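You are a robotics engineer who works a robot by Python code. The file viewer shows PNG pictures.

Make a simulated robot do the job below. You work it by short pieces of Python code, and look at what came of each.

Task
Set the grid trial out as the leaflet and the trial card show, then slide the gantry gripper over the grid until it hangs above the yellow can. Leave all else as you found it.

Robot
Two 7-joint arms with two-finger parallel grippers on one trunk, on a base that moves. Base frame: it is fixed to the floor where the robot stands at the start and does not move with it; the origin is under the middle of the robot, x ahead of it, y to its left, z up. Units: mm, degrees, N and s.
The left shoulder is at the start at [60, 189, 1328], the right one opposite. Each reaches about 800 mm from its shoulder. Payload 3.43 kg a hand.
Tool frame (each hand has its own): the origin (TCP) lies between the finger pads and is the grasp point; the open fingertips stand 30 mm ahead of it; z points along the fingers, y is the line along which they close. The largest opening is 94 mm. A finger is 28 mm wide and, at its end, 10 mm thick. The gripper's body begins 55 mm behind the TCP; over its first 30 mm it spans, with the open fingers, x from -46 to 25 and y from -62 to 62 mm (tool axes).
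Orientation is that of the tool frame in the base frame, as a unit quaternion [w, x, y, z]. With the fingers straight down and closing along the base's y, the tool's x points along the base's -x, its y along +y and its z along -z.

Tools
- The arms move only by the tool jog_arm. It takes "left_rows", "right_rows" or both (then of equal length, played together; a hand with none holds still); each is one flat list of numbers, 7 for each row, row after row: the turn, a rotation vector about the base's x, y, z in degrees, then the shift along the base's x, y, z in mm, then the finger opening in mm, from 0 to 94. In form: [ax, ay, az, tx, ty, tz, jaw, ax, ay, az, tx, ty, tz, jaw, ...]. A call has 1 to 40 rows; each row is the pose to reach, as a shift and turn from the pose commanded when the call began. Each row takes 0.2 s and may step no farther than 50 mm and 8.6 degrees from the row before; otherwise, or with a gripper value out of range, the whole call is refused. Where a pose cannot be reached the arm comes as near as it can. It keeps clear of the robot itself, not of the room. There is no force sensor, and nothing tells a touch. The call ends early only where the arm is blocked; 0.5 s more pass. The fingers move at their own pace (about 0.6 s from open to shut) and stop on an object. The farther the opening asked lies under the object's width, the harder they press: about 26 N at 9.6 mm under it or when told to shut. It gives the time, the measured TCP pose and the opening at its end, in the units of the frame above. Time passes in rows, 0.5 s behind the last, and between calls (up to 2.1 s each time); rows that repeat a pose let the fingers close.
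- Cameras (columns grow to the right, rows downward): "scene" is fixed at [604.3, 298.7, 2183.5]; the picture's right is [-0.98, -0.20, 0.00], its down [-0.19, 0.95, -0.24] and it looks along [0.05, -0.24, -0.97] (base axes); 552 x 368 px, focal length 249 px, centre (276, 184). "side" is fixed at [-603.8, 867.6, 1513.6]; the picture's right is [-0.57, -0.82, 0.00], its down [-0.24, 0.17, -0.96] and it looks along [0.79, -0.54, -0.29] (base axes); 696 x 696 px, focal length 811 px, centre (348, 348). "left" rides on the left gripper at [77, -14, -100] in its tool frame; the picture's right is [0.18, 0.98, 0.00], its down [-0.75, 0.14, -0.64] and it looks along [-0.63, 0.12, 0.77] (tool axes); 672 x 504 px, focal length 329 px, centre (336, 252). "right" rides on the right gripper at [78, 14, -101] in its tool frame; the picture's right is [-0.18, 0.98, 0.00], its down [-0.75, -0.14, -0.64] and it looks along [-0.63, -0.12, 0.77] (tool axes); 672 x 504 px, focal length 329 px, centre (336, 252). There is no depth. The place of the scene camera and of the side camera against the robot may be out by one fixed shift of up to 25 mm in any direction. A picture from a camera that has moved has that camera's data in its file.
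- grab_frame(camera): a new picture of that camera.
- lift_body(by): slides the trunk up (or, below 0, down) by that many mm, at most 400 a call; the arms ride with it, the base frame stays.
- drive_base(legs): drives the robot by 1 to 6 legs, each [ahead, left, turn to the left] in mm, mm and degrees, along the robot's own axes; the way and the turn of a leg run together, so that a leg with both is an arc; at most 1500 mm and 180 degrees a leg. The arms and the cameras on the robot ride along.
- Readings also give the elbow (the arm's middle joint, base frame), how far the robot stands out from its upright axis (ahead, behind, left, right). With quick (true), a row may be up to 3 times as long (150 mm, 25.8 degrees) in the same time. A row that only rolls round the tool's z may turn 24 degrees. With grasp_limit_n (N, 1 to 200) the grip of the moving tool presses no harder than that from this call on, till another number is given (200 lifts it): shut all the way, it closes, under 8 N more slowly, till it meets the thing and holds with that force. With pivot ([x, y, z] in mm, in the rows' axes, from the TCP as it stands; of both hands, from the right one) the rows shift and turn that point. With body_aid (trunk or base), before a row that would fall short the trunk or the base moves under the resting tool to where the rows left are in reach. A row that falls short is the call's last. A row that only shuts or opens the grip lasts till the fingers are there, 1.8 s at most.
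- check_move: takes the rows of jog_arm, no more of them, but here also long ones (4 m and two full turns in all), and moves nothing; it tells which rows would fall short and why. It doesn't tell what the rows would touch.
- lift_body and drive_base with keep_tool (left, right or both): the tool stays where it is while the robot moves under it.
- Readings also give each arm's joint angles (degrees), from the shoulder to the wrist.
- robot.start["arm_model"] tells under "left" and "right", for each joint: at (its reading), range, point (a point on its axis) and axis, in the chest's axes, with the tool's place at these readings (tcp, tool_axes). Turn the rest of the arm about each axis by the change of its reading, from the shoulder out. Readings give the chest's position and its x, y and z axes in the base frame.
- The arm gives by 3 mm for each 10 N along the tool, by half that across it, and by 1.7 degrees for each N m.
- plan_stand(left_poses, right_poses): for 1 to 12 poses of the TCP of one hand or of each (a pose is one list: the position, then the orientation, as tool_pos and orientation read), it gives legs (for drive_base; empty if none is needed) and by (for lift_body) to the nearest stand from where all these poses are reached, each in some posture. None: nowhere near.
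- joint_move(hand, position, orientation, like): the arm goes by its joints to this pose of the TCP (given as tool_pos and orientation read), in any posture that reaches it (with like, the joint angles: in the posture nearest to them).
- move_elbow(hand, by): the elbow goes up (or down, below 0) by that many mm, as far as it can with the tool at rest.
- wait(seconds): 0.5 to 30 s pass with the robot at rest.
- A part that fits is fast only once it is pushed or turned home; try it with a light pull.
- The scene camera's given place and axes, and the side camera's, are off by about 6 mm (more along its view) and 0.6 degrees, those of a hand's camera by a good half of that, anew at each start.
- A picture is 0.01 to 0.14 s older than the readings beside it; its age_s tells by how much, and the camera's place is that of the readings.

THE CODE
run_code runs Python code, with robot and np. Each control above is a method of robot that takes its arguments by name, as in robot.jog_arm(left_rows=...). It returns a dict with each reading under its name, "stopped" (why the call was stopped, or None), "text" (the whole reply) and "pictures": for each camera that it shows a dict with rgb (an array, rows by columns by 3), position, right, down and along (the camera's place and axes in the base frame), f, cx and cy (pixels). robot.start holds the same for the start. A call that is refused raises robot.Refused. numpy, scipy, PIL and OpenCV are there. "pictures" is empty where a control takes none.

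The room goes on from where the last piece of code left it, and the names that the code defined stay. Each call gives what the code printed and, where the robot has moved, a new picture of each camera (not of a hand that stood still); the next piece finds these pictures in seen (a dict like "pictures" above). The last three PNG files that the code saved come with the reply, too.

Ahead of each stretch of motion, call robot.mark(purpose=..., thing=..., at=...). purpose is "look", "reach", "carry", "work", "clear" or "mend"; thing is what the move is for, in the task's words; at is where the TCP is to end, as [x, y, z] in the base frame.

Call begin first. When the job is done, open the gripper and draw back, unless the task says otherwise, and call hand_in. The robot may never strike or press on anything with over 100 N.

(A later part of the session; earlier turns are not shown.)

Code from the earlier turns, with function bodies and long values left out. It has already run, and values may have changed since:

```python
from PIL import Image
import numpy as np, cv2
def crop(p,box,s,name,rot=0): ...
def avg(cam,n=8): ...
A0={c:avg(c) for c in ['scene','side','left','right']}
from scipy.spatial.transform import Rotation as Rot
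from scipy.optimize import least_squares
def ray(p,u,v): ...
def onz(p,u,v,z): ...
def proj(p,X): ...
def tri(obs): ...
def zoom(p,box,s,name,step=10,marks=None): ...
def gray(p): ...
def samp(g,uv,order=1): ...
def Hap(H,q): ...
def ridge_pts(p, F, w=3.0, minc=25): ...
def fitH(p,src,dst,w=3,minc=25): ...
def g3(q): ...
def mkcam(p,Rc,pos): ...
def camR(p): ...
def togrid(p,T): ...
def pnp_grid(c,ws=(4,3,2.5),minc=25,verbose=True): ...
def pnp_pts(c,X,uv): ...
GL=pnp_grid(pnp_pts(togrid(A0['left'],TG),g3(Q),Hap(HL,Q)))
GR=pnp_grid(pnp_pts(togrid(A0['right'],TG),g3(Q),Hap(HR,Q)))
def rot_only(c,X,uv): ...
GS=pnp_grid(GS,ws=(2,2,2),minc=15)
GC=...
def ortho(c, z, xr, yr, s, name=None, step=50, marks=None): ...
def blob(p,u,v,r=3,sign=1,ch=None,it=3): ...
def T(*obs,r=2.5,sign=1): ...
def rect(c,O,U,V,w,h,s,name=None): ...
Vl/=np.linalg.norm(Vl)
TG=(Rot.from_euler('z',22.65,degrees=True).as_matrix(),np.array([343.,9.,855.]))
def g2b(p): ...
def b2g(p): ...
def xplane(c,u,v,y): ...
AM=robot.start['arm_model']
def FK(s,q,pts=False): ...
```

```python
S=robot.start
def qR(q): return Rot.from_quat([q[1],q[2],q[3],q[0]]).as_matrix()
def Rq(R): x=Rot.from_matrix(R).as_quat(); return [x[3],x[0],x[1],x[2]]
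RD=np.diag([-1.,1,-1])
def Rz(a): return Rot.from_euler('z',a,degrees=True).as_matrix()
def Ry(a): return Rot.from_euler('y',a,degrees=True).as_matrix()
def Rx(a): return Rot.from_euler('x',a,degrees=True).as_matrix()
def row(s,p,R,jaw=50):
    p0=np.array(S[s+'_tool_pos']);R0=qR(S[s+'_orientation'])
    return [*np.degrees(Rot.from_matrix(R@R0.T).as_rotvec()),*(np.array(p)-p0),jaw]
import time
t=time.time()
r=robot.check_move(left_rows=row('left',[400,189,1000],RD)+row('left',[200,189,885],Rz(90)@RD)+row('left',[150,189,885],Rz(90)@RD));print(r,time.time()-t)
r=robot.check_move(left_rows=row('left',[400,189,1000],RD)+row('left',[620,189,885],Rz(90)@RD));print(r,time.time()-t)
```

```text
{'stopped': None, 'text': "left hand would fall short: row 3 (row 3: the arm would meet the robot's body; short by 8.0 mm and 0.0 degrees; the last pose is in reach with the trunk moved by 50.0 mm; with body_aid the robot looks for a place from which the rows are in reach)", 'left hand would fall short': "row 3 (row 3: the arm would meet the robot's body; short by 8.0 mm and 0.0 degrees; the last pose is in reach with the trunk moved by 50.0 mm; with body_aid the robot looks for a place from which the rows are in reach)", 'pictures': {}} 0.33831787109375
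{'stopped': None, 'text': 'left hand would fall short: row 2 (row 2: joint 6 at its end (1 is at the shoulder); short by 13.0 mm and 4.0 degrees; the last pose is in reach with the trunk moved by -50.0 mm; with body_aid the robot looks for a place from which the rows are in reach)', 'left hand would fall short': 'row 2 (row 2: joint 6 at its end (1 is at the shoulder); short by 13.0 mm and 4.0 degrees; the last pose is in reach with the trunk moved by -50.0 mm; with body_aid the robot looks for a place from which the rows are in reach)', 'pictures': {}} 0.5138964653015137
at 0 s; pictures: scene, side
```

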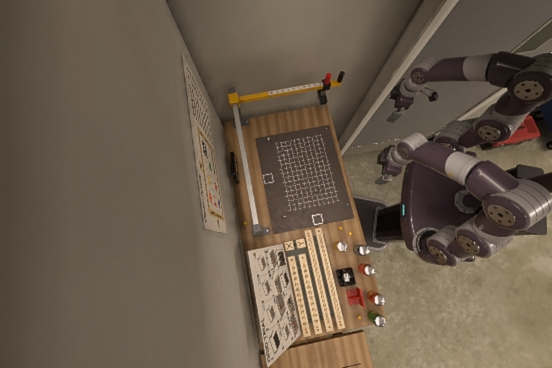

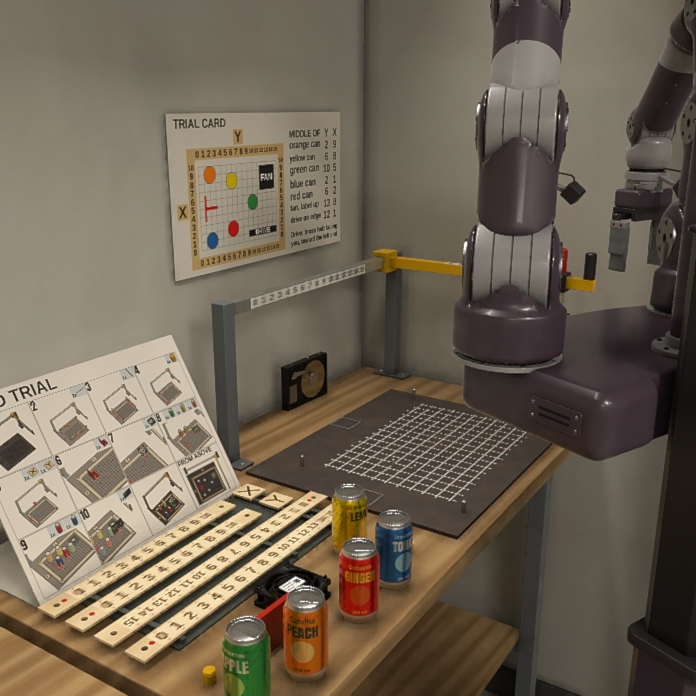

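```python
import re
def chk(s,poses):
    rows=sum([row(s,p,R) for p,R in poses],[])
    return robot.check_move(**{s+'_rows':rows})['text']
for z in (885,960,1035,1110):
    out=[]
    for y in (-250,-110,0,100,189,350):
        t=chk('left',[([400,y*.5+90,z+50],Rz(60)@RD),([330,y,z],Rz(90)@RD),([60,y,z],Rz(90)@RD)])
        m=re.search(r'row (\d): (.*?); short by ([\d.]+)',t)
        out.append((y,m.group(1),m.group(2)[-12:],60+float(m.group(3))) if m else (y,'ok'))
    print(z,out)
for z in (885,935,985,1035,1085):
    t=chk('left',[([400,189,z],RD),([600,189,z],RD),([620,189,z],RD),([640,189,z],RD)]);print(z,t[:150])
```

```text
885 [(-250, '3', 'he other arm', 218.0), (-110, '3', "robot's body", 195.0), (0, '3', "robot's body", 188.0), (100, '3', "robot's body", 172.0), (189, '3', "robot's body", 161.0), (350, 'ok')]
960 [(-250, '3', 'he other arm', 205.0), (-110, '3', "robot's body", 196.0), (0, '3', "robot's body", 196.0), (100, '3', "robot's body", 196.0), (189, '3', "robot's body", 198.0), (350, 'ok')]
1035 [(-250, '3', 'he other arm', 315.0), (-110, '3', "robot's body", 210.0), (0, '3', "robot's body", 208.0), (100, '3', "robot's body", 208.0), (189, '3', "robot's body", 210.0), (350, 'ok')]
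1110 [(-250, '3', 'he other arm', 319.0), (-110, '3', "robot's body", 223.0), (0, '3', "robot's body", 223.0), (100, '3', "robot's body", 223.0), (189, '3', "robot's body", 223.0), (350, '3', "robot's body", 87.0)]
885 left hand would fall short: row 3, 4 (row 3: joint 6 at its end (1 is at the shoulder); short by 16.0 mm and 0.0 degrees; no clear posture reaches the
935 left hand would fall short: row 4 (row 4: joint 6 at its end (1 is at the shoulder); short by 22.0 mm and 0.0 degrees; no clear posture reaches the la
985 left hand would fall short: row 4 (row 4: joint 6 at its end (1 is at the shoulder); short by 17.0 mm and 0.0 degrees; no clear posture reaches the la
1035 left hand would fall short: row 4 (row 4: joint 6 at its end (1 is at the shoulder); short by 19.0 mm and 0.0 degrees; no clear posture reaches the la
1085 left hand would fall short: row 3, 4 (row 3: joint 6 at its end (1 is at the shoulder); short by 7.0 mm and 0.0 degrees; no clear posture reaches the
at 0 s; pictures: scene, side
```

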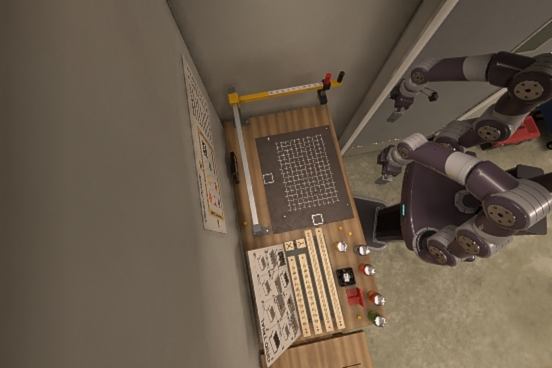

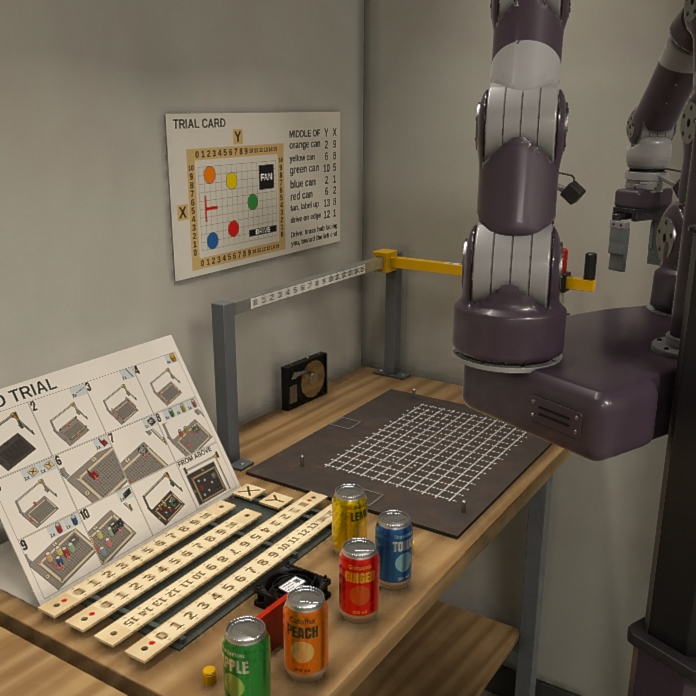

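```python
im=A0['left']['fl'][0:90,150:520]; im=(np.clip(im/120,0,1)**.7*255).astype(np.uint8); crop(im,(0,0,370,90),4,'a.png')
for z in (0,100,200): print(z,g2b(onz(GL,410,1,z-855)),g2b(onz(GL,360,8,z-855)))
print('card TL',tri([(GS,155+52/5,100+70/5),(GC,170+136/4,40+757/4)]))
print('card BL',tri([(GS,155+100/5,100+907/5),(GC,170+225/4,40+772/4)]))
print('card TR',tri([(GS,155+926/5,100+60/5),(GC,170+50/4,40+55/4)]))
print('room corner low',onz(GS,200+533/3.3,230+450/3.3,-3))
zoom(A0['side'],(270,340,340,420),12,'b.png',10)
zoom(A0['scene'],(215,140,255,195),16,'c.png',10)
```

```text
0 [223.28 186.33   0.  ] [271.22  26.53   0.  ]
100 [221.67 167.59 100.  ] [266.13  19.41 100.  ]
200 [220.07 148.86 200.  ] [261.04  12.28 200.  ]
card TL (array([538.68,  83.68, 631.78]), [[-0.6, -0.1], [0.2, -0.3]])
card BL (array([540.34,  80.03, 331.95]), [[0.6, 0.0], [-0.2, 0.2]])
card TR (array([ 536.74, -475.05,  631.74]), [[0.3, -0.1], [-0.1, 0.2]])
room corner low [ 520.67 -550.6    -3.  ]
at 0 s; pictures: a.png, b.png, c.png
```

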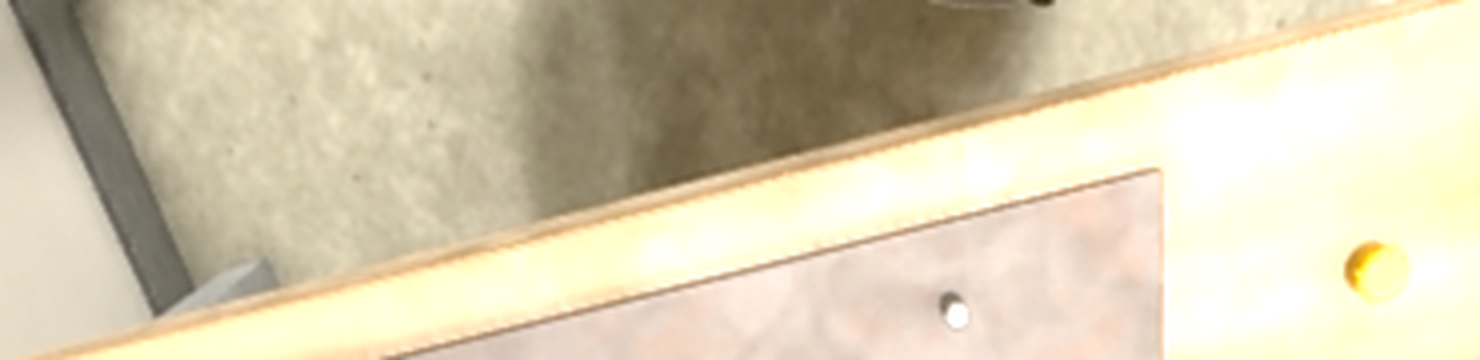

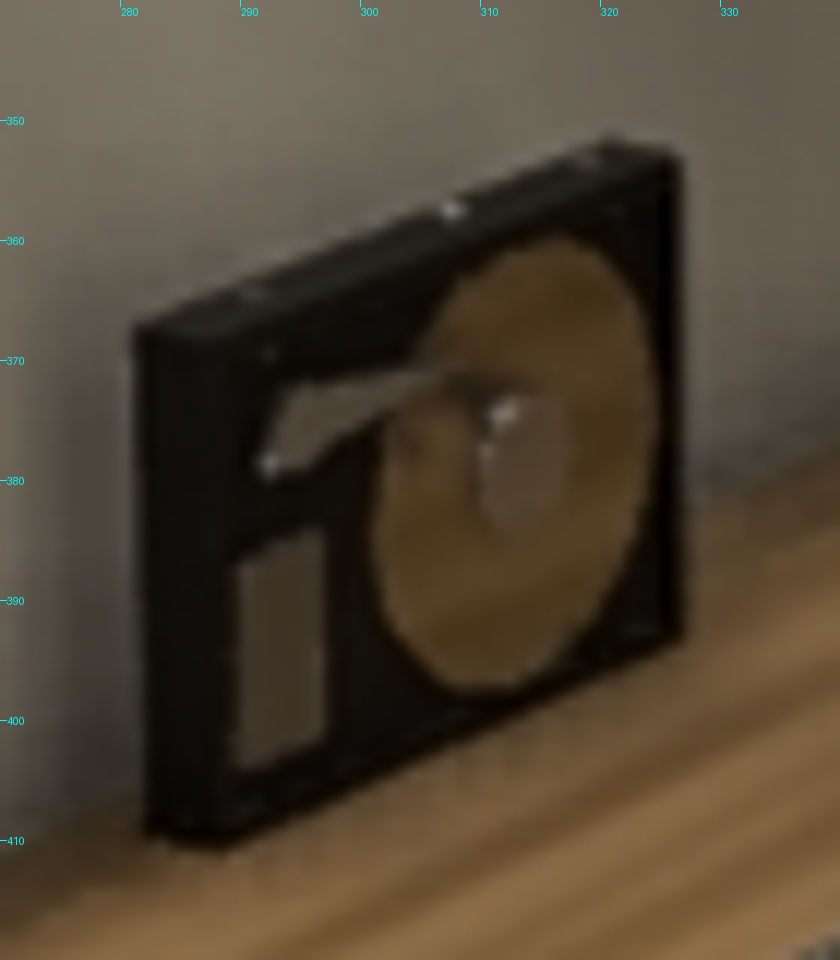

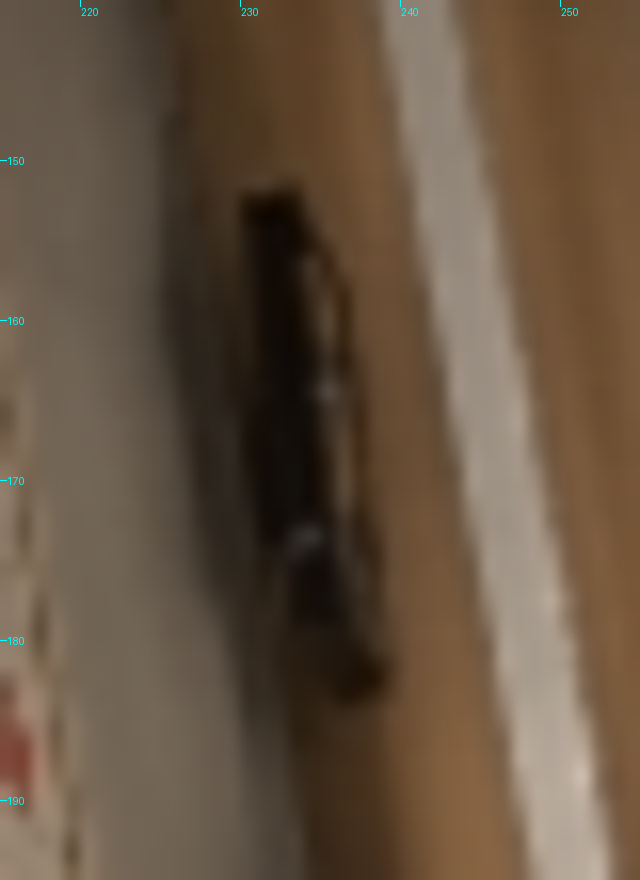

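```python
from scipy.spatial.transform import Slerp
from scipy.ndimage import gaussian_filter1d
S=dict(robot.start)
CMD={s:[np.array(S[s+'_tool_pos'],float),qR(S[s+'_orientation']),94.] for s in('left','right')}   # commanded pose, base frame
LOG=[]
def upd(r,show=True):
    global S
    S={**S,**{k:v for k,v in r.items() if k!='pictures'}}
    if r.get('stopped'): print('STOPPED',r['stopped']); print(r['text'])
    elif 'short' in r['text']: print(r['text'])
def meas(s): return np.array(S[s+'_tool_pos'],float),qR(S[s+'_orientation'])
def resync(s): CMD[s][0],CMD[s][1]=meas(s)
def rvec(R): return np.degrees(Rot.from_matrix(R).as_rotvec())
def path(s,wps,v=42,w=7.5,blend=25,ease=True,vend=None):
    # wps: (pos_base,R_base,jaw[,speed factor]); returns list of (p,R,jaw)
    P=[CMD[s][0]];Rs=[CMD[s][1]];J=[CMD[s][2]];T=[0.]
    for wp in wps:
        p,R,j=wp[:3]; f=wp[3] if len(wp)>3 else 1
        d=max(np.linalg.norm(p-P[-1])/v,np.linalg.norm(rvec(R@Rs[-1].T))/w,1e-3)/f
        P.append(np.array(p,float));Rs.append(R);J.append(j);T.append(T[-1]+d)
    dt=.02;sig=blend/42.;pad=sig*2 if ease else 0
    t=np.arange(-pad-3*sig,T[-1]+pad+3*sig,dt);tc=np.clip(t,0,T[-1])
    Pd=np.stack([np.interp(tc,T,np.array(P)[:,i]) for i in range(3)],1);Jd=np.interp(tc,T,J)
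    Qd=Slerp(T,Rot.from_matrix(np.array(Rs)))(tc).as_quat()
    for i in range(1,len(Qd)):
        if Qd[i]@Qd[i-1]<0: Qd[i]*=-1
    Pd=gaussian_filter1d(Pd,sig/dt,axis=0,mode='nearest');Qd=gaussian_filter1d(Qd,sig/dt,axis=0,mode='nearest')
    n=max(1,int(np.ceil(T[-1]+1.5*pad))); ts=np.linspace(-.75*pad,T[-1]+.75*pad,n+1)[1:]
    out=[]
    for x in ts:
        i=int(np.argmin(abs(t-x)));out.append((Pd[i],Rot.from_quat(Qd[i]).as_matrix(),float(Jd[i])))
    out[-1]=(P[-1],Rs[-1],J[-1]);return out
def torows(s,pl):
    p0,R0,_=CMD[s];return [float(x) for p,R,j in pl for x in (*rvec(R@R0.T),*(p-p0),j)]
def play(pls,check=True,**kw):
    n=max(len(v) for v in pls.values());pls={s:v+[v[-1]]*(n-len(v)) for s,v in pls.items()}
    for a in range(0,n,40):
        ch={s:v[a:a+40] for s,v in pls.items()};rows={s+'_rows':torows(s,v) for s,v in ch.items()}
        if check:
            t=robot.check_move(**rows)['text']
            if 'short' in t and 'would fall short' in t: print('NOT RUN:',t);return None
        r=robot.jog_arm(**rows,**kw);upd(r)
        for s,v in ch.items():
            CMD[s]=[v[-1][0].copy(),v[-1][1].copy(),v[-1][2]]
            p,R=meas(s);print(s,'t',S['clock'],'grid',b2g(p),'err',p-CMD[s][0],rvec(R@CMD[s][1].T),'w',S[s+'_width'],'q',S[s+'_joint angles'])
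        if r['stopped']: return r
    return r
def GP(p,yaw=0,jaw=None,f=1,R=None):
    return (g2b(p),TG[0]@(Rz(yaw)@RD if R is None else R),jaw,f)
robot.mark(purpose='reach',thing='long ruler (right hand tucked clear of the gantry first)',at=[250,-228,1290])
play({'right':path('right',[(np.array([250,-228,1290.]),RD,94)])})
robot.mark(purpose='reach',thing='long ruler',at=g2b([22,-220,358]).tolist())
r=robot.drive_base(legs=[[140.5,-196.8,10.55]]);upd(r);print(r['text'])
```

```text
right t 2.1 grid [-178.9  -182.04  437.4 ] err [-2.   0.1  2.4] [ 0.11 -0.11  0.  ] w 93.6 q [11.4, -18.7, 9.5, 137.6, 0.0, 51.6, -11.5]
clock: 4.4
left_tool_pos: [441.7, -183.4, 1272.2]
left_orientation: [-0.001, -0.089, 0.996, 0.001]
left_width: 93.8
left_joint angles: [-47.5, 11.6, 1.3, 118.4, 0.0, 48.8, 47.5]
left_elbow: [259.1, -40.2, 1630.8]
right_tool_pos: [440.3, -360.4, 1294.4]
right_orientation: [-0.001, -0.09, 0.996, 0.002]
right_width: 93.6
right_joint angles: [11.6, -18.6, 9.5, 137.7, 0.1, 51.5, -11.6]
right_elbow: [206.0, -354.2, 1640.9]
trunk travel left (down, up): [-900.0, 90.0]
robot x, y, heading: [157.1, -178.7, 10.2]
stands out: [336.0, 265.0, 279.0, 292.0]
chest position: [156.2, -181.5, 1326.7]
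chest axes: [[0.984, 0.1784, -0.0012], [-0.1784, 0.984, 0.0019], [0.0015, -0.0016, 1.0]]
at 4 s; pictures: scene, right, left, side
```

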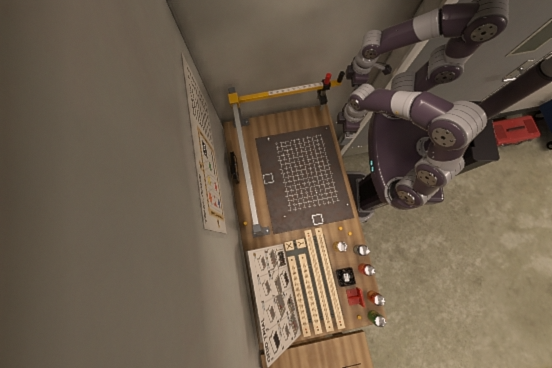

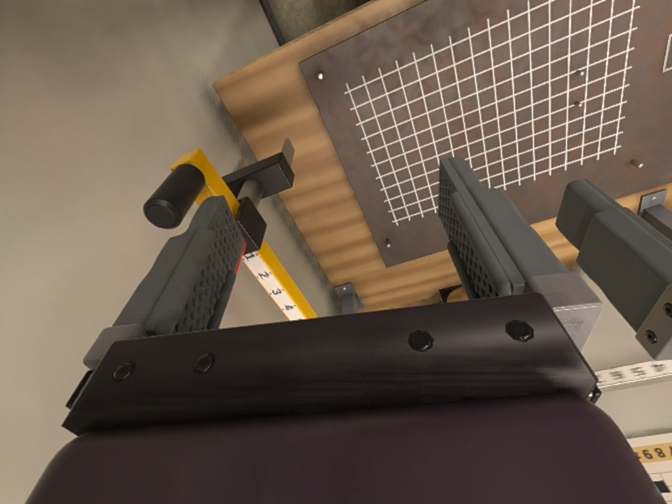

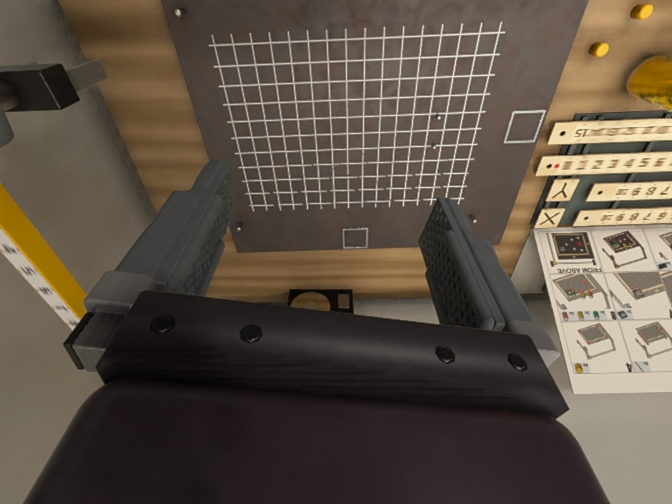

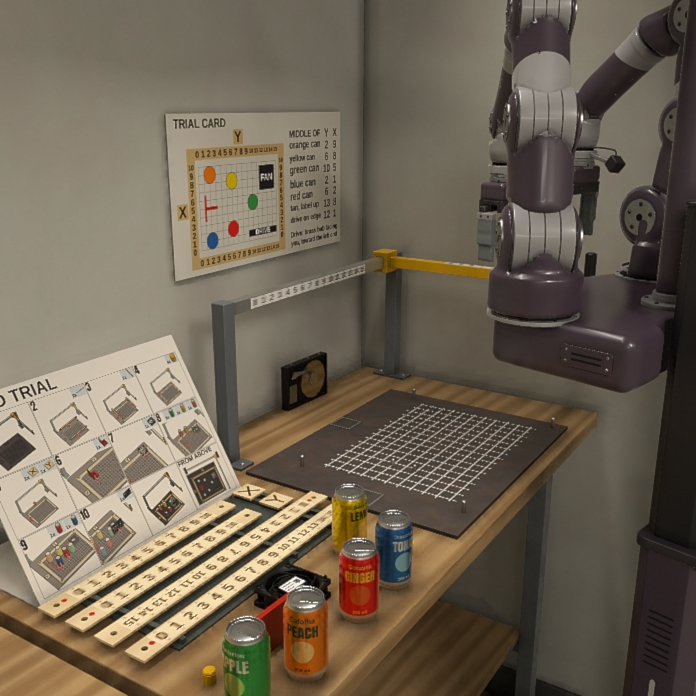

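```python
def avg(cam,n=6):
    acc=[]
    for i in range(n):
        r=robot.grab_frame(camera=cam); p=r['pictures'][cam]; acc.append(p['rgb'].astype(float))
    p=dict(p); p['rgb']=np.clip(np.mean(acc,0)+0.5,0,255).astype(np.uint8); p['fl']=np.mean(acc,0)
    return p
A1={c:avg(c) for c in ['side','left','right']}
for s in('left','right'):
  for A,St in((A0,robot.start),(A1,S)):
    R=qR(St[s+'_orientation']);print(s,R.T@(A[s]['position']-St[s+'_tool_pos']),rvec(R.T@camR(A[s])))
# mount correction from first pictures
def delta(given,true): return camR(given).T@camR(true),camR(given).T@(true['position']-given['position'])
def apply(given,D): return mkcam(given,camR(given)@D[0],given['position']+camR(given)@D[1])
DC={'left':delta(togrid(A0['left'],TG),GL),'right':delta(togrid(A0['right'],TG),GR)}
GL1=pnp_grid(apply(togrid(A1['left'],TG),DC['left']),ws=(5,4,3,3))
GR1=pnp_grid(apply(togrid(A1['right'],TG),DC['right']),ws=(5,4,3,3))
for s,g,A in(('left',GL,A0),('left',GL1,A1),('right',GR,A0),('right',GR1,A1)):
    c=togrid(A[s],TG);print(s,g['position']-c['position'],rvec(camR(g)@camR(c).T))
GS1=pnp_grid(mkcam(A1['side'],camR(GS),GS['position']),ws=(2,2),minc=15);print(GS['position'])
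```

```text
left [  78.83  -14.54 -100.7 ] [-33.25 -27.69  76.11]
left [ 79.24 -13.38 -99.79] [-33.28 -27.63  75.74]
right [  77.79   12.5  -102.76] [-28.91 -34.67  96.04]
right [ 78.48  12.95 -98.52] [-28.89 -34.91  96.09]
pnp 323 0.027 0.11 [ -66.81 -216.72  520.98]
pnp 294 0.011 0.04 [-125.51 -352.4   536.75]
left [-3.75 -2.25  2.68] [ 0.09 -0.2  -0.29]
left [-3.67 -4.9   3.88] [ 0.2  -0.21 -0.47]
right [ 2.24 -2.84 -3.09] [0.22 0.37 0.3 ]
right [ 0.79 -2.99 -1.35] [0.17 0.38 0.38]
pnp 313 0.023 0.062 [-529.76 1153.95  649.84]
[-529.76 1153.91  649.81]
at 4 s; pictures: none, as the robot has not moved
```

```python
OBS=[('left',A0['left'],GL,0),('right',A0['right'],GR,0),('left',A1['left'],GL1,1),('right',A1['right'],GR1,1)]
def calib(verbose=True):
    global TG,DC
    def unpack(x):
        T=(Rot.from_euler('zyx',x[[0,17,18]],degrees=True).as_matrix(),x[1:4])
        D={'left':(Rot.from_rotvec(np.radians(x[4:7])).as_matrix(),x[7:10]),'right':(Rot.from_rotvec(np.radians(x[10:13])).as_matrix(),x[13:16])}
        return T,D
    def res(x):
        T,D=unpack(x);o=[]
        for s,giv,g,e in OBS:
            c=apply(togrid(giv,T),D[s]);o+=[(g['position']*(1+x[16]/100)-c['position'])/1.0,rvec(camR(g)@camR(c).T)/.1]
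        return np.concatenate(o+[x[4:7]/.35,x[7:10]/3,x[10:13]/.35,x[13:16]/3,[x[16]/.01],x[17:19]/.01])
    x0=np.zeros(19);x0[:4]=[22.65,343,9,855];sol=least_squares(res,x0,loss='soft_l1');TG,DC=unpack(sol.x)
    if verbose:
        print('TG',sol.x[:4],'L',sol.x[4:10],'R',sol.x[10:16]);r=sol.fun[:6*len(OBS)].reshape(-1,6)*[1,1,1,.1,.1,.1]
        for o,rr in list(zip(OBS,r))[-8:]:print(o[0],o[3],rr)
calib()
robot.mark(purpose='reach',thing='long ruler',at=g2b([192,355,34]).tolist())
r=robot.lift_body(by=-60);upd(r)
for s in CMD: resync(s)
play({'left':path('left',[GP([95,-60,265],45,45)])})
EP=1
def look(s,add=True,n=4,ws=(5,4,3,3)):
    a=avg(s,n);g=apply(togrid(a,TG),DC[s])
    if add:
        g0=g;g=pnp_grid(g,ws=ws);print('shift',g['position']-g0['position'],rvec(camR(g)@camR(g0).T));OBS.append((s,a,g,EP))
    return g
GL2=look('left');calib()
```

```text
TG [ 22.76 340.94  12.32 855.34] L [-0.18 -0.04  0.29 -0.44 -0.84 -5.26] R [ 0.41  0.27 -0.33  1.14 -0.38  1.89]
left 0 [-0.3   0.89 -0.47 -0.03  0.01  0.07]
right 0 [ 0.67  0.05 -1.06  0.    0.02 -0.02]
left 1 [ 0.15 -0.84  0.72  0.04 -0.02 -0.11]
right 1 [-0.46 -0.07  0.68  0.01 -0.    0.06]
left t 8.3 grid [ 94.01 -61.69 266.36] err [-0.26 -1.94  1.36] [0.22 0.29 0.07] w 44.9 q [-15.6, 11.0, 12.1, 131.1, -0.3, 26.0, 73.4]
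pnp 132 0.008 0.021 [  46.56 -133.3   370.17]
shift [-1.03 -2.99  0.43] [ 0.12 -0.05  0.02]
TG [ 22.79 338.84  13.5  855.85] L [-0.22 -0.    0.26  1.03 -1.78 -6.97] R [ 0.41  0.29 -0.36  2.08 -1.52  0.33]
left 0 [-0.31  0.88 -0.67 -0.03  0.05  0.06]
right 0 [ 0.37 -0.01 -1.01  0.    0.02 -0.02]
left 1 [ 0.56 -0.5   0.52  0.04  0.02 -0.12]
right 1 [-0.38  0.16  0.73  0.01 -0.    0.06]
left 1 [-0.2  -0.39  0.22  0.08 -0.03  0.01]
at 8 s; pictures: scene, right, left, side
```

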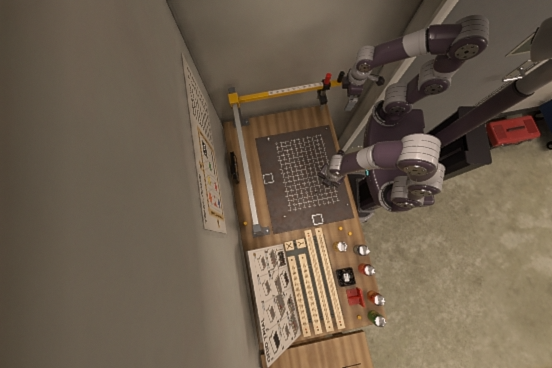

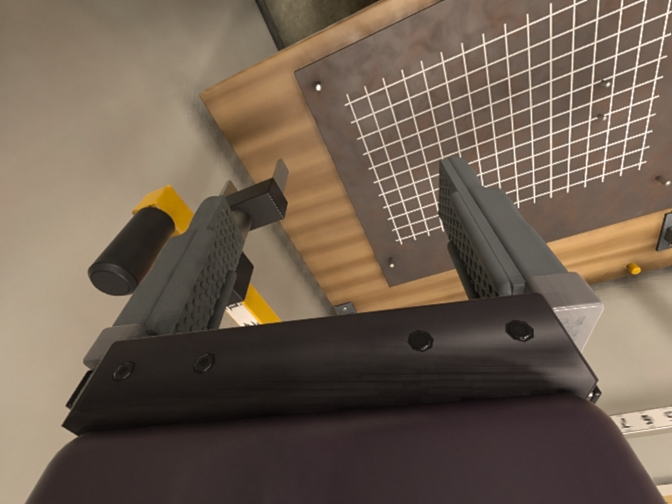

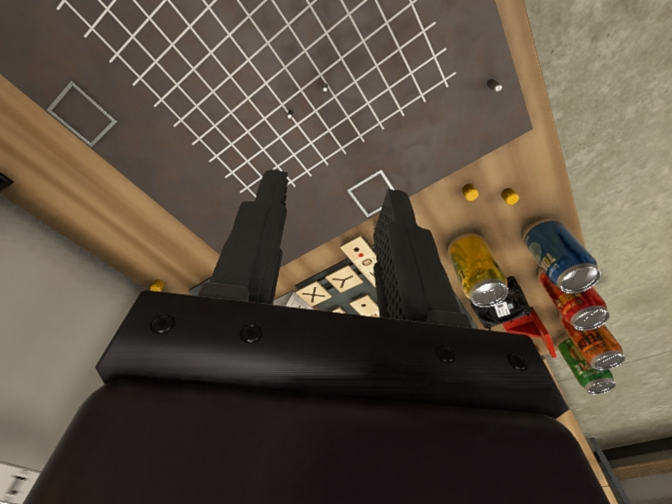

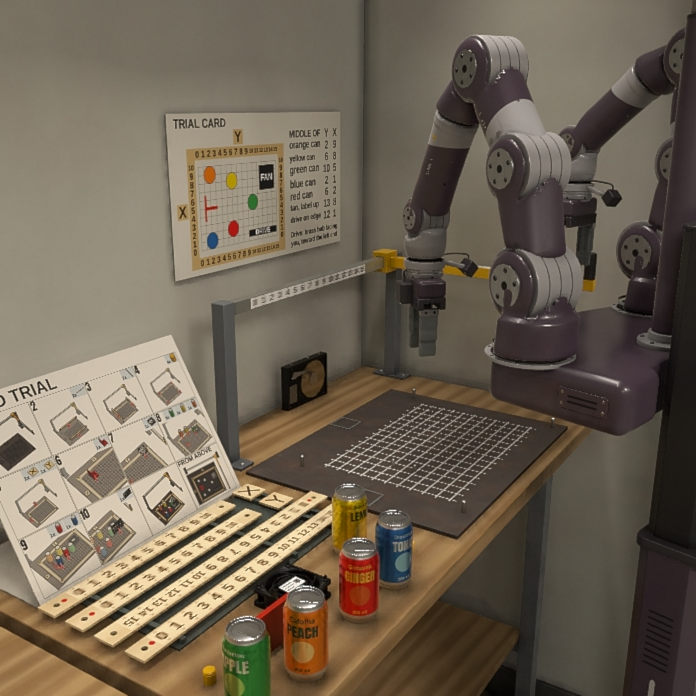

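```python
def gam(p,g=.6):
    c=dict(p);c['rgb']=(np.clip(p['fl']/255,0,1)**g*255).astype(np.uint8);return c
def tile(ims,name,cols=2):
    w=max(i.width for i in ims);h=max(i.height for i in ims);n=len(ims);o=Image.new('RGB',(w*cols,h*((n+cols-1)//cols)))
    for k,i in enumerate(ims):o.paste(i,(w*(k%cols),h*(k//cols)))
    o.save(name)
tile([zoom(gam(GL1),(170,150,250,240),8,None),zoom(gam(GL1),(405,185,485,275),8,None),zoom(gam(GL2),(225,160,305,250),8,None),zoom(gam(GL2),(360,180,440,270),8,None)],'a.png')
Mn={'left':(Rot.from_rotvec(np.radians([-33.27,-27.66,75.93])).as_matrix(),np.array([78.5,-14,-100.3]))}
print(Mn['left'][0].T)
```

```text
[[ 0.18  0.98  0.  ]
 [-0.75  0.14 -0.64]
 [-0.63  0.12  0.77]]
at 8 s; pictures: a.png
```

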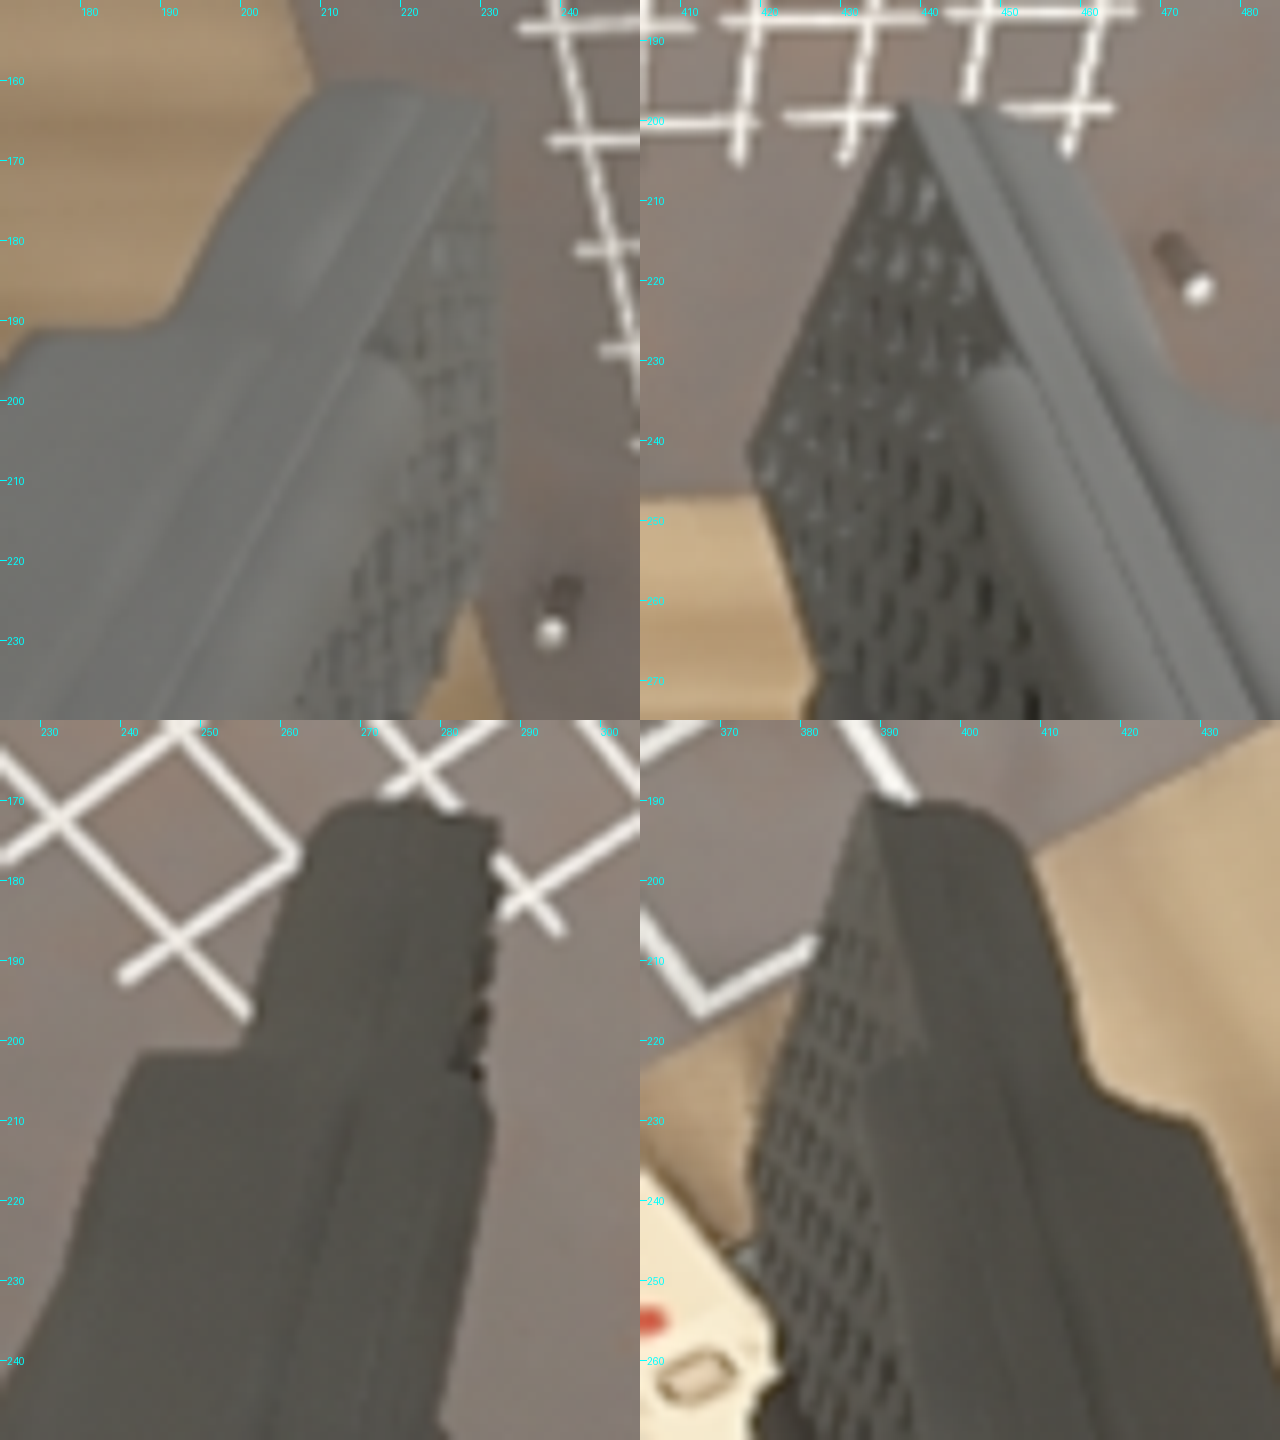

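```python
def toolcam(s,D=None):
    c=mkcam(A0[s],*Mn[s]);return apply(c,DC[s] if D is None else D)
def fing(c,obs):
    def res(x): return np.concatenate([proj(c,[x[0],x[1]+sg*(w/2+x[3]),x[2]])-uv for sg,w,uv in obs])
    s=least_squares(res,[14,0,30,0]);return s.x,s.fun
ob=[(-1,93.8,(231.4,163.0)),(1,93.8,(437.8,197.5)),(-1,44.9,(287.2,172.3)),(1,44.9,(388.4,189.1))]
print(fing(toolcam('left'),ob));print(fing(toolcam('left',(np.eye(3),np.zeros(3))),ob))
c=toolcam('left');x,_=fing(c,ob)
print(onz(c,418.3,241.5,x[2]),onz(c,373.3,235,x[2]))
def ony(c,u,v,y):
    d=ray(c,u,v);return c['position']+d*(y-c['position'][1])/d[1]
def onx(c,u,v,x):
    d=ray(c,u,v);return c['position']+d*(x-c['position'][0])/d[0]
for uv in [(262,176),(255,201),(242,201.5),(408,196),(416,225),(429,230)]: print(uv,onx(c,*uv,x[0]))
print('bar',[onx(c,*uv,25) for uv in [(140,291),(528,336),(96,370),(569,407)]])
```

```text
(array([13.62,  0.48, 31.39,  1.1 ]), array([ 0.07,  0.23,  0.17, -0.28, -0.13,  0.08, -0.11, -0.06]))
(array([ 8.15,  0.31, 35.87,  1.1 ]), array([ 0.16, -0.27,  0.09,  0.23, -0.09, -0.15, -0.16,  0.21]))
[-13.65  48.39  31.39] [-13.71  23.95  31.39]
(262, 176) [ 13.62 -33.05  24.45]
(255, 201) [ 13.62 -32.33   4.3 ]
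(242, 201.5) [ 13.62 -36.86   2.62]
(408, 196) [13.62 33.   27.81]
(416, 225) [13.62 32.3   4.71]
(429, 230) [13.62 37.37  2.52]
bar [array([ 25.  , -46.37, -55.27]), array([ 25.  ,  45.87, -55.29]), array([ 25.  , -45.66, -73.88]), array([ 25.  ,  46.64, -72.92])]
at 8 s; pictures: none, as the robot has not moved
```

```python
TCAM={'left':mkcam(A0['left'],camR(toolcam('left')),toolcam('left')['position']+[0,-.5,-1.2])}
def tool_from_cam(s,g):
    R=camR(g)@camR(TCAM[s]).T;return g['position']-R@TCAM[s]['position'],R
print(tool_from_cam('left',GL2)[0],rvec(tool_from_cam('left',GL2)[1]@(Rz(45)@RD).T),b2g(meas('left')[0]),b2g(CMD['left'][0]))
play({'left':path('left',[GP([165,270,175],85,45),GP([192,355,95],90,45)])})
g=look('left',add=False);print(tool_from_cam('left',g))
ortho(g,7.6,(60,360),(260,520),4,'a.png',10)
```

```text
[ 95.55 -62.86 264.58] [0.2  0.17 0.08] [ 95.45 -63.65 265.85] [ 96.44 -61.96 264.49]
left t 12.0 grid [192.96 354.53  95.76] err [ 1.06 -0.06  0.76] [-0.06 -0.1  -0.04] w 44.9 q [53.2, 55.7, 12.5, 85.0, 0.2, 26.5, 49.2]
(array([192.06, 357.05,  95.34]), array([[ 0., -1.,  0.],
       [-1., -0., -0.],
       [ 0., -0., -1.]]))
at 12 s; pictures: scene, left, side, a.png
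```

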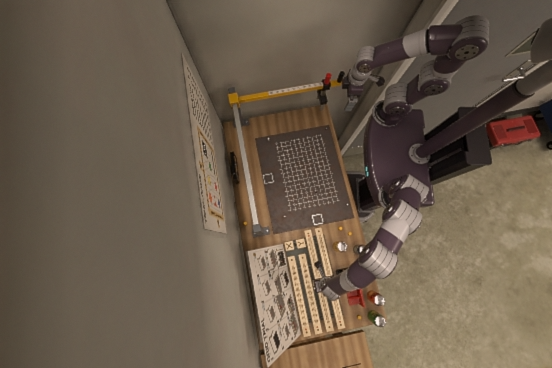

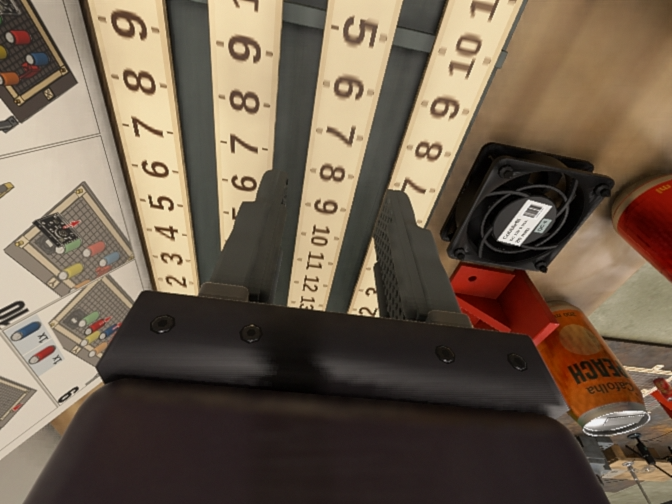

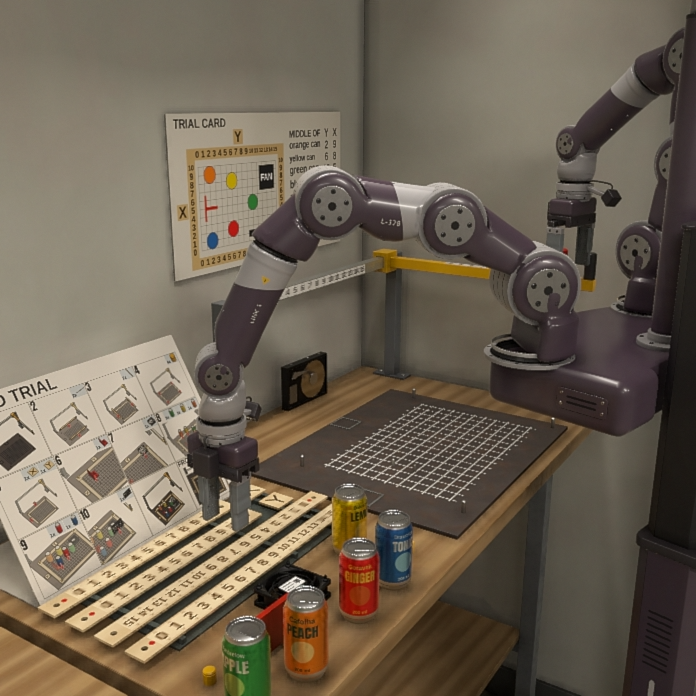

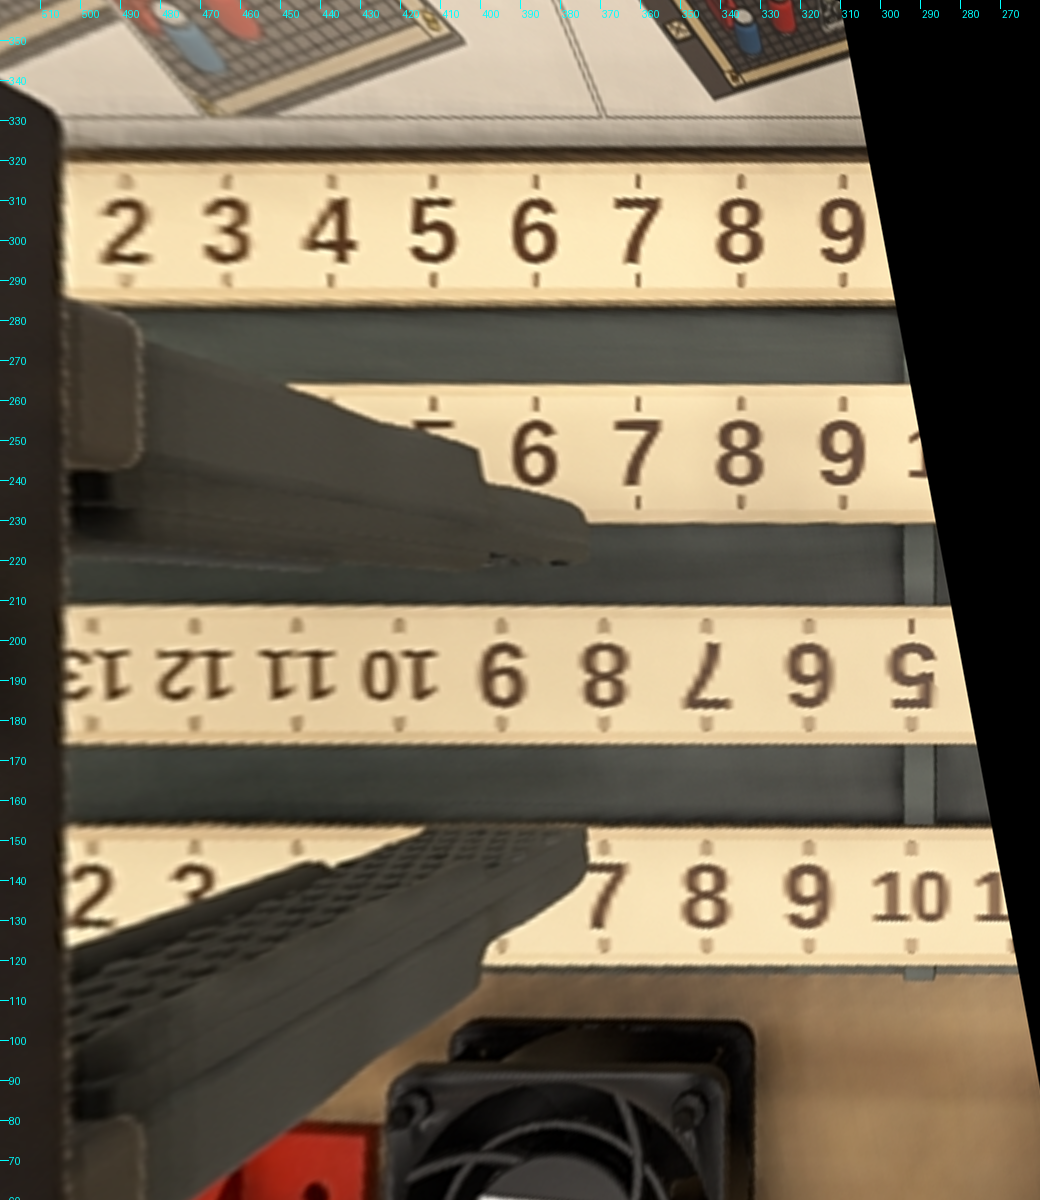

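```python
def patch(c,g,R,t,xs,ys):
    X,Y=np.meshgrid(xs,ys,indexing='ij');Pn=np.stack([X,Y,0*X],-1)@R.T+t
    uv=proj(c,Pn);ok=(uv[...,0]>2)&(uv[...,0]<g.shape[1]-2)&(uv[...,1]>2)&(uv[...,1]<g.shape[0]-2)
    return samp(g,uv),ok.all(),X,Y
# ruler frame: origin middle of top face, +y toward the zero end, +x = digits' up
def ruler_feats(c,R,t,n):
    g=gray(c);F=[];E=[]
    for k in range(n+1):
        y0=(n/2-k)*25.4
        for sg in(-1,1):
            cx,cy=sg*12.3,y0;good=True
            for it in range(3):
                a,ok,X,Y=patch(c,g,R,t,cx+np.linspace(-2.8,2.8,23),cy+np.linspace(-4,4,33))
                bg=np.median(a[:,[0,1,-2,-1]]);b=a[:,[0,-1]]
                if not ok or bg<120 or b.min()<.85*bg or a.min()>bg-15: good=False;break
                w=np.clip(bg-a-.35*(bg-a.min()),0,None);cx,cy=(w*X).sum()/w.sum(),(w*Y).sum()/w.sum()
            if good and abs(cx-sg*12.3)<2.5 and abs(cy-y0)<3.5:F.append((sg,y0,*proj(c,R@[cx,cy,0]+t)))
    for y0 in np.arange(-n/2*25.4-10,n/2*25.4+10,4.):
        for sg in(-1,1):
            xs=sg*np.linspace(15.2,20.2,51);a,ok,X,Y=patch(c,g,R,t,xs,y0+np.linspace(-1.5,1.5,7));a=a.mean(1)
            if not ok or a[:4].mean()<130 or a[-4:].mean()>.7*a[:4].mean():continue
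            d=-np.gradient(a);i=np.argmax(d)
            if i<6 or i>44:continue
            w=np.clip(d-.4*d[i],0,None);x=(w*xs).sum()/w.sum();E.append((sg,y0,*proj(c,R@[x,y0,0]+t)))
    return np.array(F),np.array(E)
def toplane(c,R,t,uv):
    d=c['along']+np.outer((uv[:,0]-c['cx'])/c['f'],c['right'])+np.outer((uv[:,1]-c['cy'])/c['f'],c['down'])
    d=d@R;o=R.T@(c['position']-t);return o+d*(-o[2]/d[:,2])[:,None]
def fit_ruler(c,R,t,n,rollsig=.5,pitchsig=2,verbose=True):
    t=np.array(t,float);R00=R
    for it in range(3):
        F,E=ruler_feats(c,R,t,n)
        def mk(x):return R@Rot.from_rotvec(np.radians(x[:3])).as_matrix(),t+x[3:6]
        def res(x):
            RR,tt=mk(x);f=toplane(c,RR,tt,F[:,2:]);e=toplane(c,RR,tt,E[:,2:]);dr=rvec(R00.T@RR)
            return np.r_[(f[:,0]-F[:,0]*x[6])/.15,(f[:,1]-F[:,1])/.08,(e[:,0]-E[:,0]*x[7])/.15,dr[1]/rollsig,dr[0]/pitchsig]
        s=least_squares(res,[0,0,0,0,0,0,12.3,17.4],loss='soft_l1');R,t=mk(s.x)
    if verbose:print('ruler',len(F),len(E),'t',t,'rot',rvec(R@R00.T),'tick,half',s.x[6:],'res y',np.std(s.fun[len(F):2*len(F)]*.08).round(3),'edge',np.median(abs(s.fun[2*len(F):-2]*.15)).round(3))
    return R,t
H1=g
for R,t,n in((Rz(180),[191.5,356.3,8.5],15),(np.eye(3),[136,356.3,8.5],15),(np.eye(3),[247,411.5,8.5],10),(np.eye(3),[302.3,411.5,8.5],10)):
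    fit_ruler(g,R,t,n)
a,ok,X,Y=patch(g,gray(g),np.eye(3),np.array([302,340,9.2]),np.arange(-22,-12,.5),np.arange(-20,20.));print(np.c_[X[:,0]+302,a.mean(1)].T,g['position'])
for nm,uv in(('L1',(507,728)),('L2',(398,676)),('S1',(296,626)),('S2',(198,578))):
    print(nm,onz(GS,*blob(GS,uv[0]/3.5,440+uv[1]/3.5,4.5,-1),7.6))
zoom(GS,(115,630,165,675),16,'a.png',10,proj(GS,[[119.5,593,7.6],[119.5,593,3.6],[154.5,593,7.6],[154.5,593,3.6]]))
```

```text
ruler 18 110 t [191.36 355.47   9.18] rot [-0.02 -0.01 -0.02] tick,half [12.22 17.08] res y 0.036 edge 0.033
ruler 10 79 t [136.4  355.51   9.02] rot [-0.03 -0.11 -0.11] tick,half [12.29 17.06] res y 0.06 edge 0.053
ruler 8 58 t [246.19 410.38   9.39] rot [-0.03  0.16 -0.02] tick,half [12.21 17.08] res y 0.039 edge 0.05
ruler 16 100 t [301.07 410.54   9.09] rot [0.14 0.28 0.11] tick,half [12.32 17.43] res y 0.148 edge 0.068
[[280.   280.5  281.   281.5  282.   282.5  283.   283.5  284.   284.5  285.   285.5  286.   286.5  287.   287.5  288.   288.5  289.   289.5 ]
 [ 71.58  63.41  54.66  46.36  38.53  50.02  91.06 115.3  132.17 181.09 204.85 202.67 200.83 201.04 203.43 211.63 217.34 217.73 217.55 217.47]] [206.3  272.84 201.26]
L1 [137.15 574.63   7.6 ]
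L2 [191.74 574.66   7.6 ]
S1 [246.99 574.57   7.6 ]
S2 [302.09 574.46   7.6 ]
at 12 s; pictures: a.png
```

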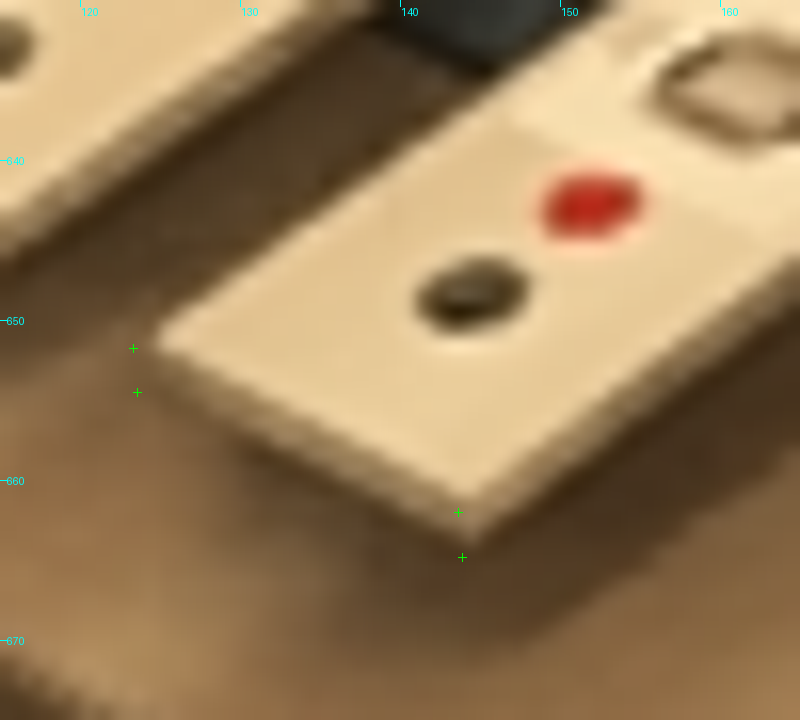

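```python
def rel(s,d,rv=(0,0,0),jaw=None,f=1):
    p,R,j=CMD[s];return (p+TG[0]@np.array(d,float),Rot.from_rotvec(TG[0]@np.radians(rv)).as_matrix()@R,j if jaw is None else jaw,f)
def jaw(s,w,**kw):
    p,R,_=CMD[s];return play({s:[(p,R,w)]},check=False,**kw)
def ruler_in_tool(s,Rguess,tguess,n,**kw):
    a=avg(s,4);c=mkcam(a,camR(TCAM[s]),TCAM[s]['position'])
    return fit_ruler(c,Rguess,tguess,n,**kw),a
play({'left':path('left',[rel('left',[-.7,-1.6,-60.7],f=.6)])})
Rg=(Rz(90)@RD).T@Rz(180)
(Rr,tr),a=ruler_in_tool('left',Rg,[0,0,25.5],15)
```

```text
left t 13.5 grid [190.2  354.17  34.36] err [-1.31  0.29  0.06] [-0.16 -0.03 -0.04] w 44.9 q [53.2, 64.8, 13.8, 78.7, 0.3, 22.6, 49.1]
ruler 8 59 t [ 0.73 -0.75 25.34] rot [-0.14 -0.27  0.09] tick,half [12.19 17.04] res y 0.028 edge 0.018
at 13 s; pictures: scene, left, side
```

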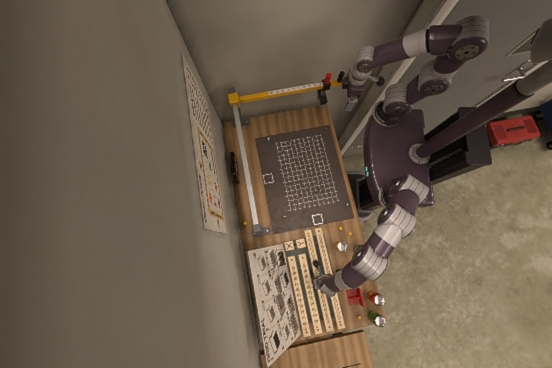

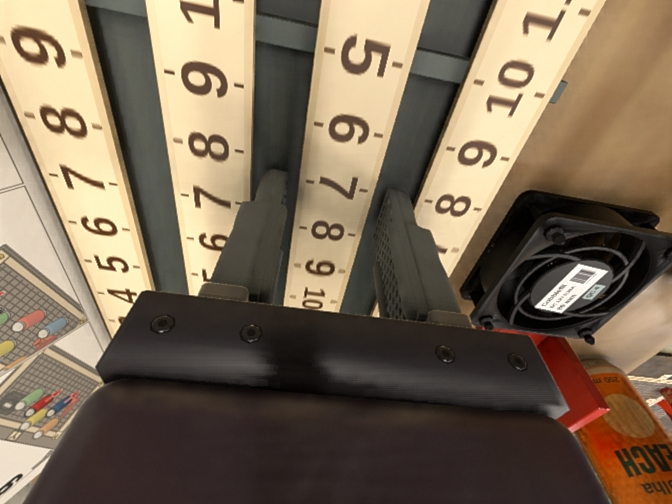

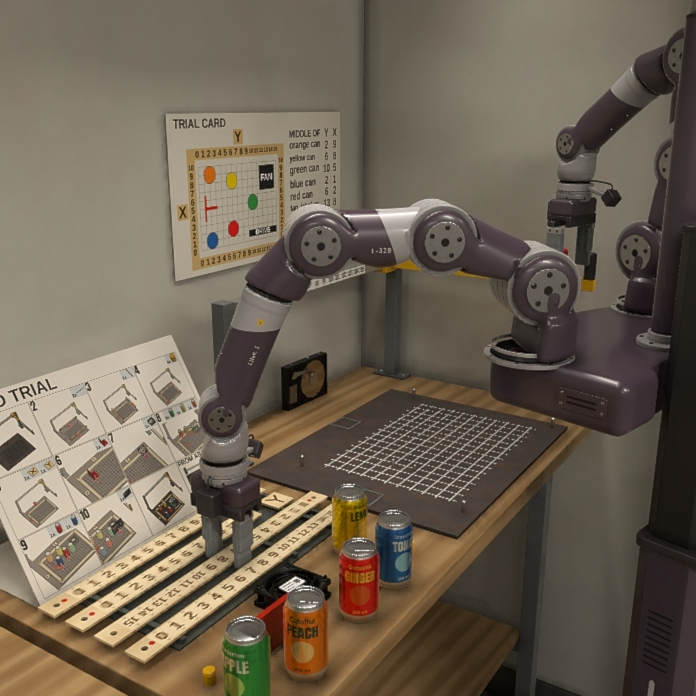

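```python
jaw('left',22)
(Rr,tr),a=ruler_in_tool('left',Rr,tr,15)
robot.mark(purpose='carry',thing='long ruler',at=g2b([292.1,-190.5,31]).tolist())
play({'left':path('left',[rel('left',[0,0,30],f=.5),rel('left',[0,-25,45],f=.6)])})
(Rr,tr),a=ruler_in_tool('left',Rr,tr,15)
```

```text
left t 14.0 grid [190.74 354.16  34.66] err [-0.81  0.49  0.36] [-0.16 -0.03 -0.04] w 32.8 q [53.2, 64.8, 13.7, 78.6, 0.3, 22.8, 49.1]
ruler 4 40 t [ 0.56 -0.   25.36] rot [-0.   -0.07 -0.01] tick,half [12.18 17.05] res y 0.026 edge 0.023
left t 15.3 grid [192.25 327.82  79.56] err [ 1.1  -0.16  0.26] [ 0.    0.   -0.04] w 32.8 q [50.5, 55.4, 15.3, 86.9, 0.2, 22.3, 51.9]
ruler 4 40 t [ 0.61 -0.   25.25] rot [-0.    0.08 -0.02] tick,half [12.16 17.  ] res y 0.019 edge 0.015
at 15 s; pictures: scene, left, side
```

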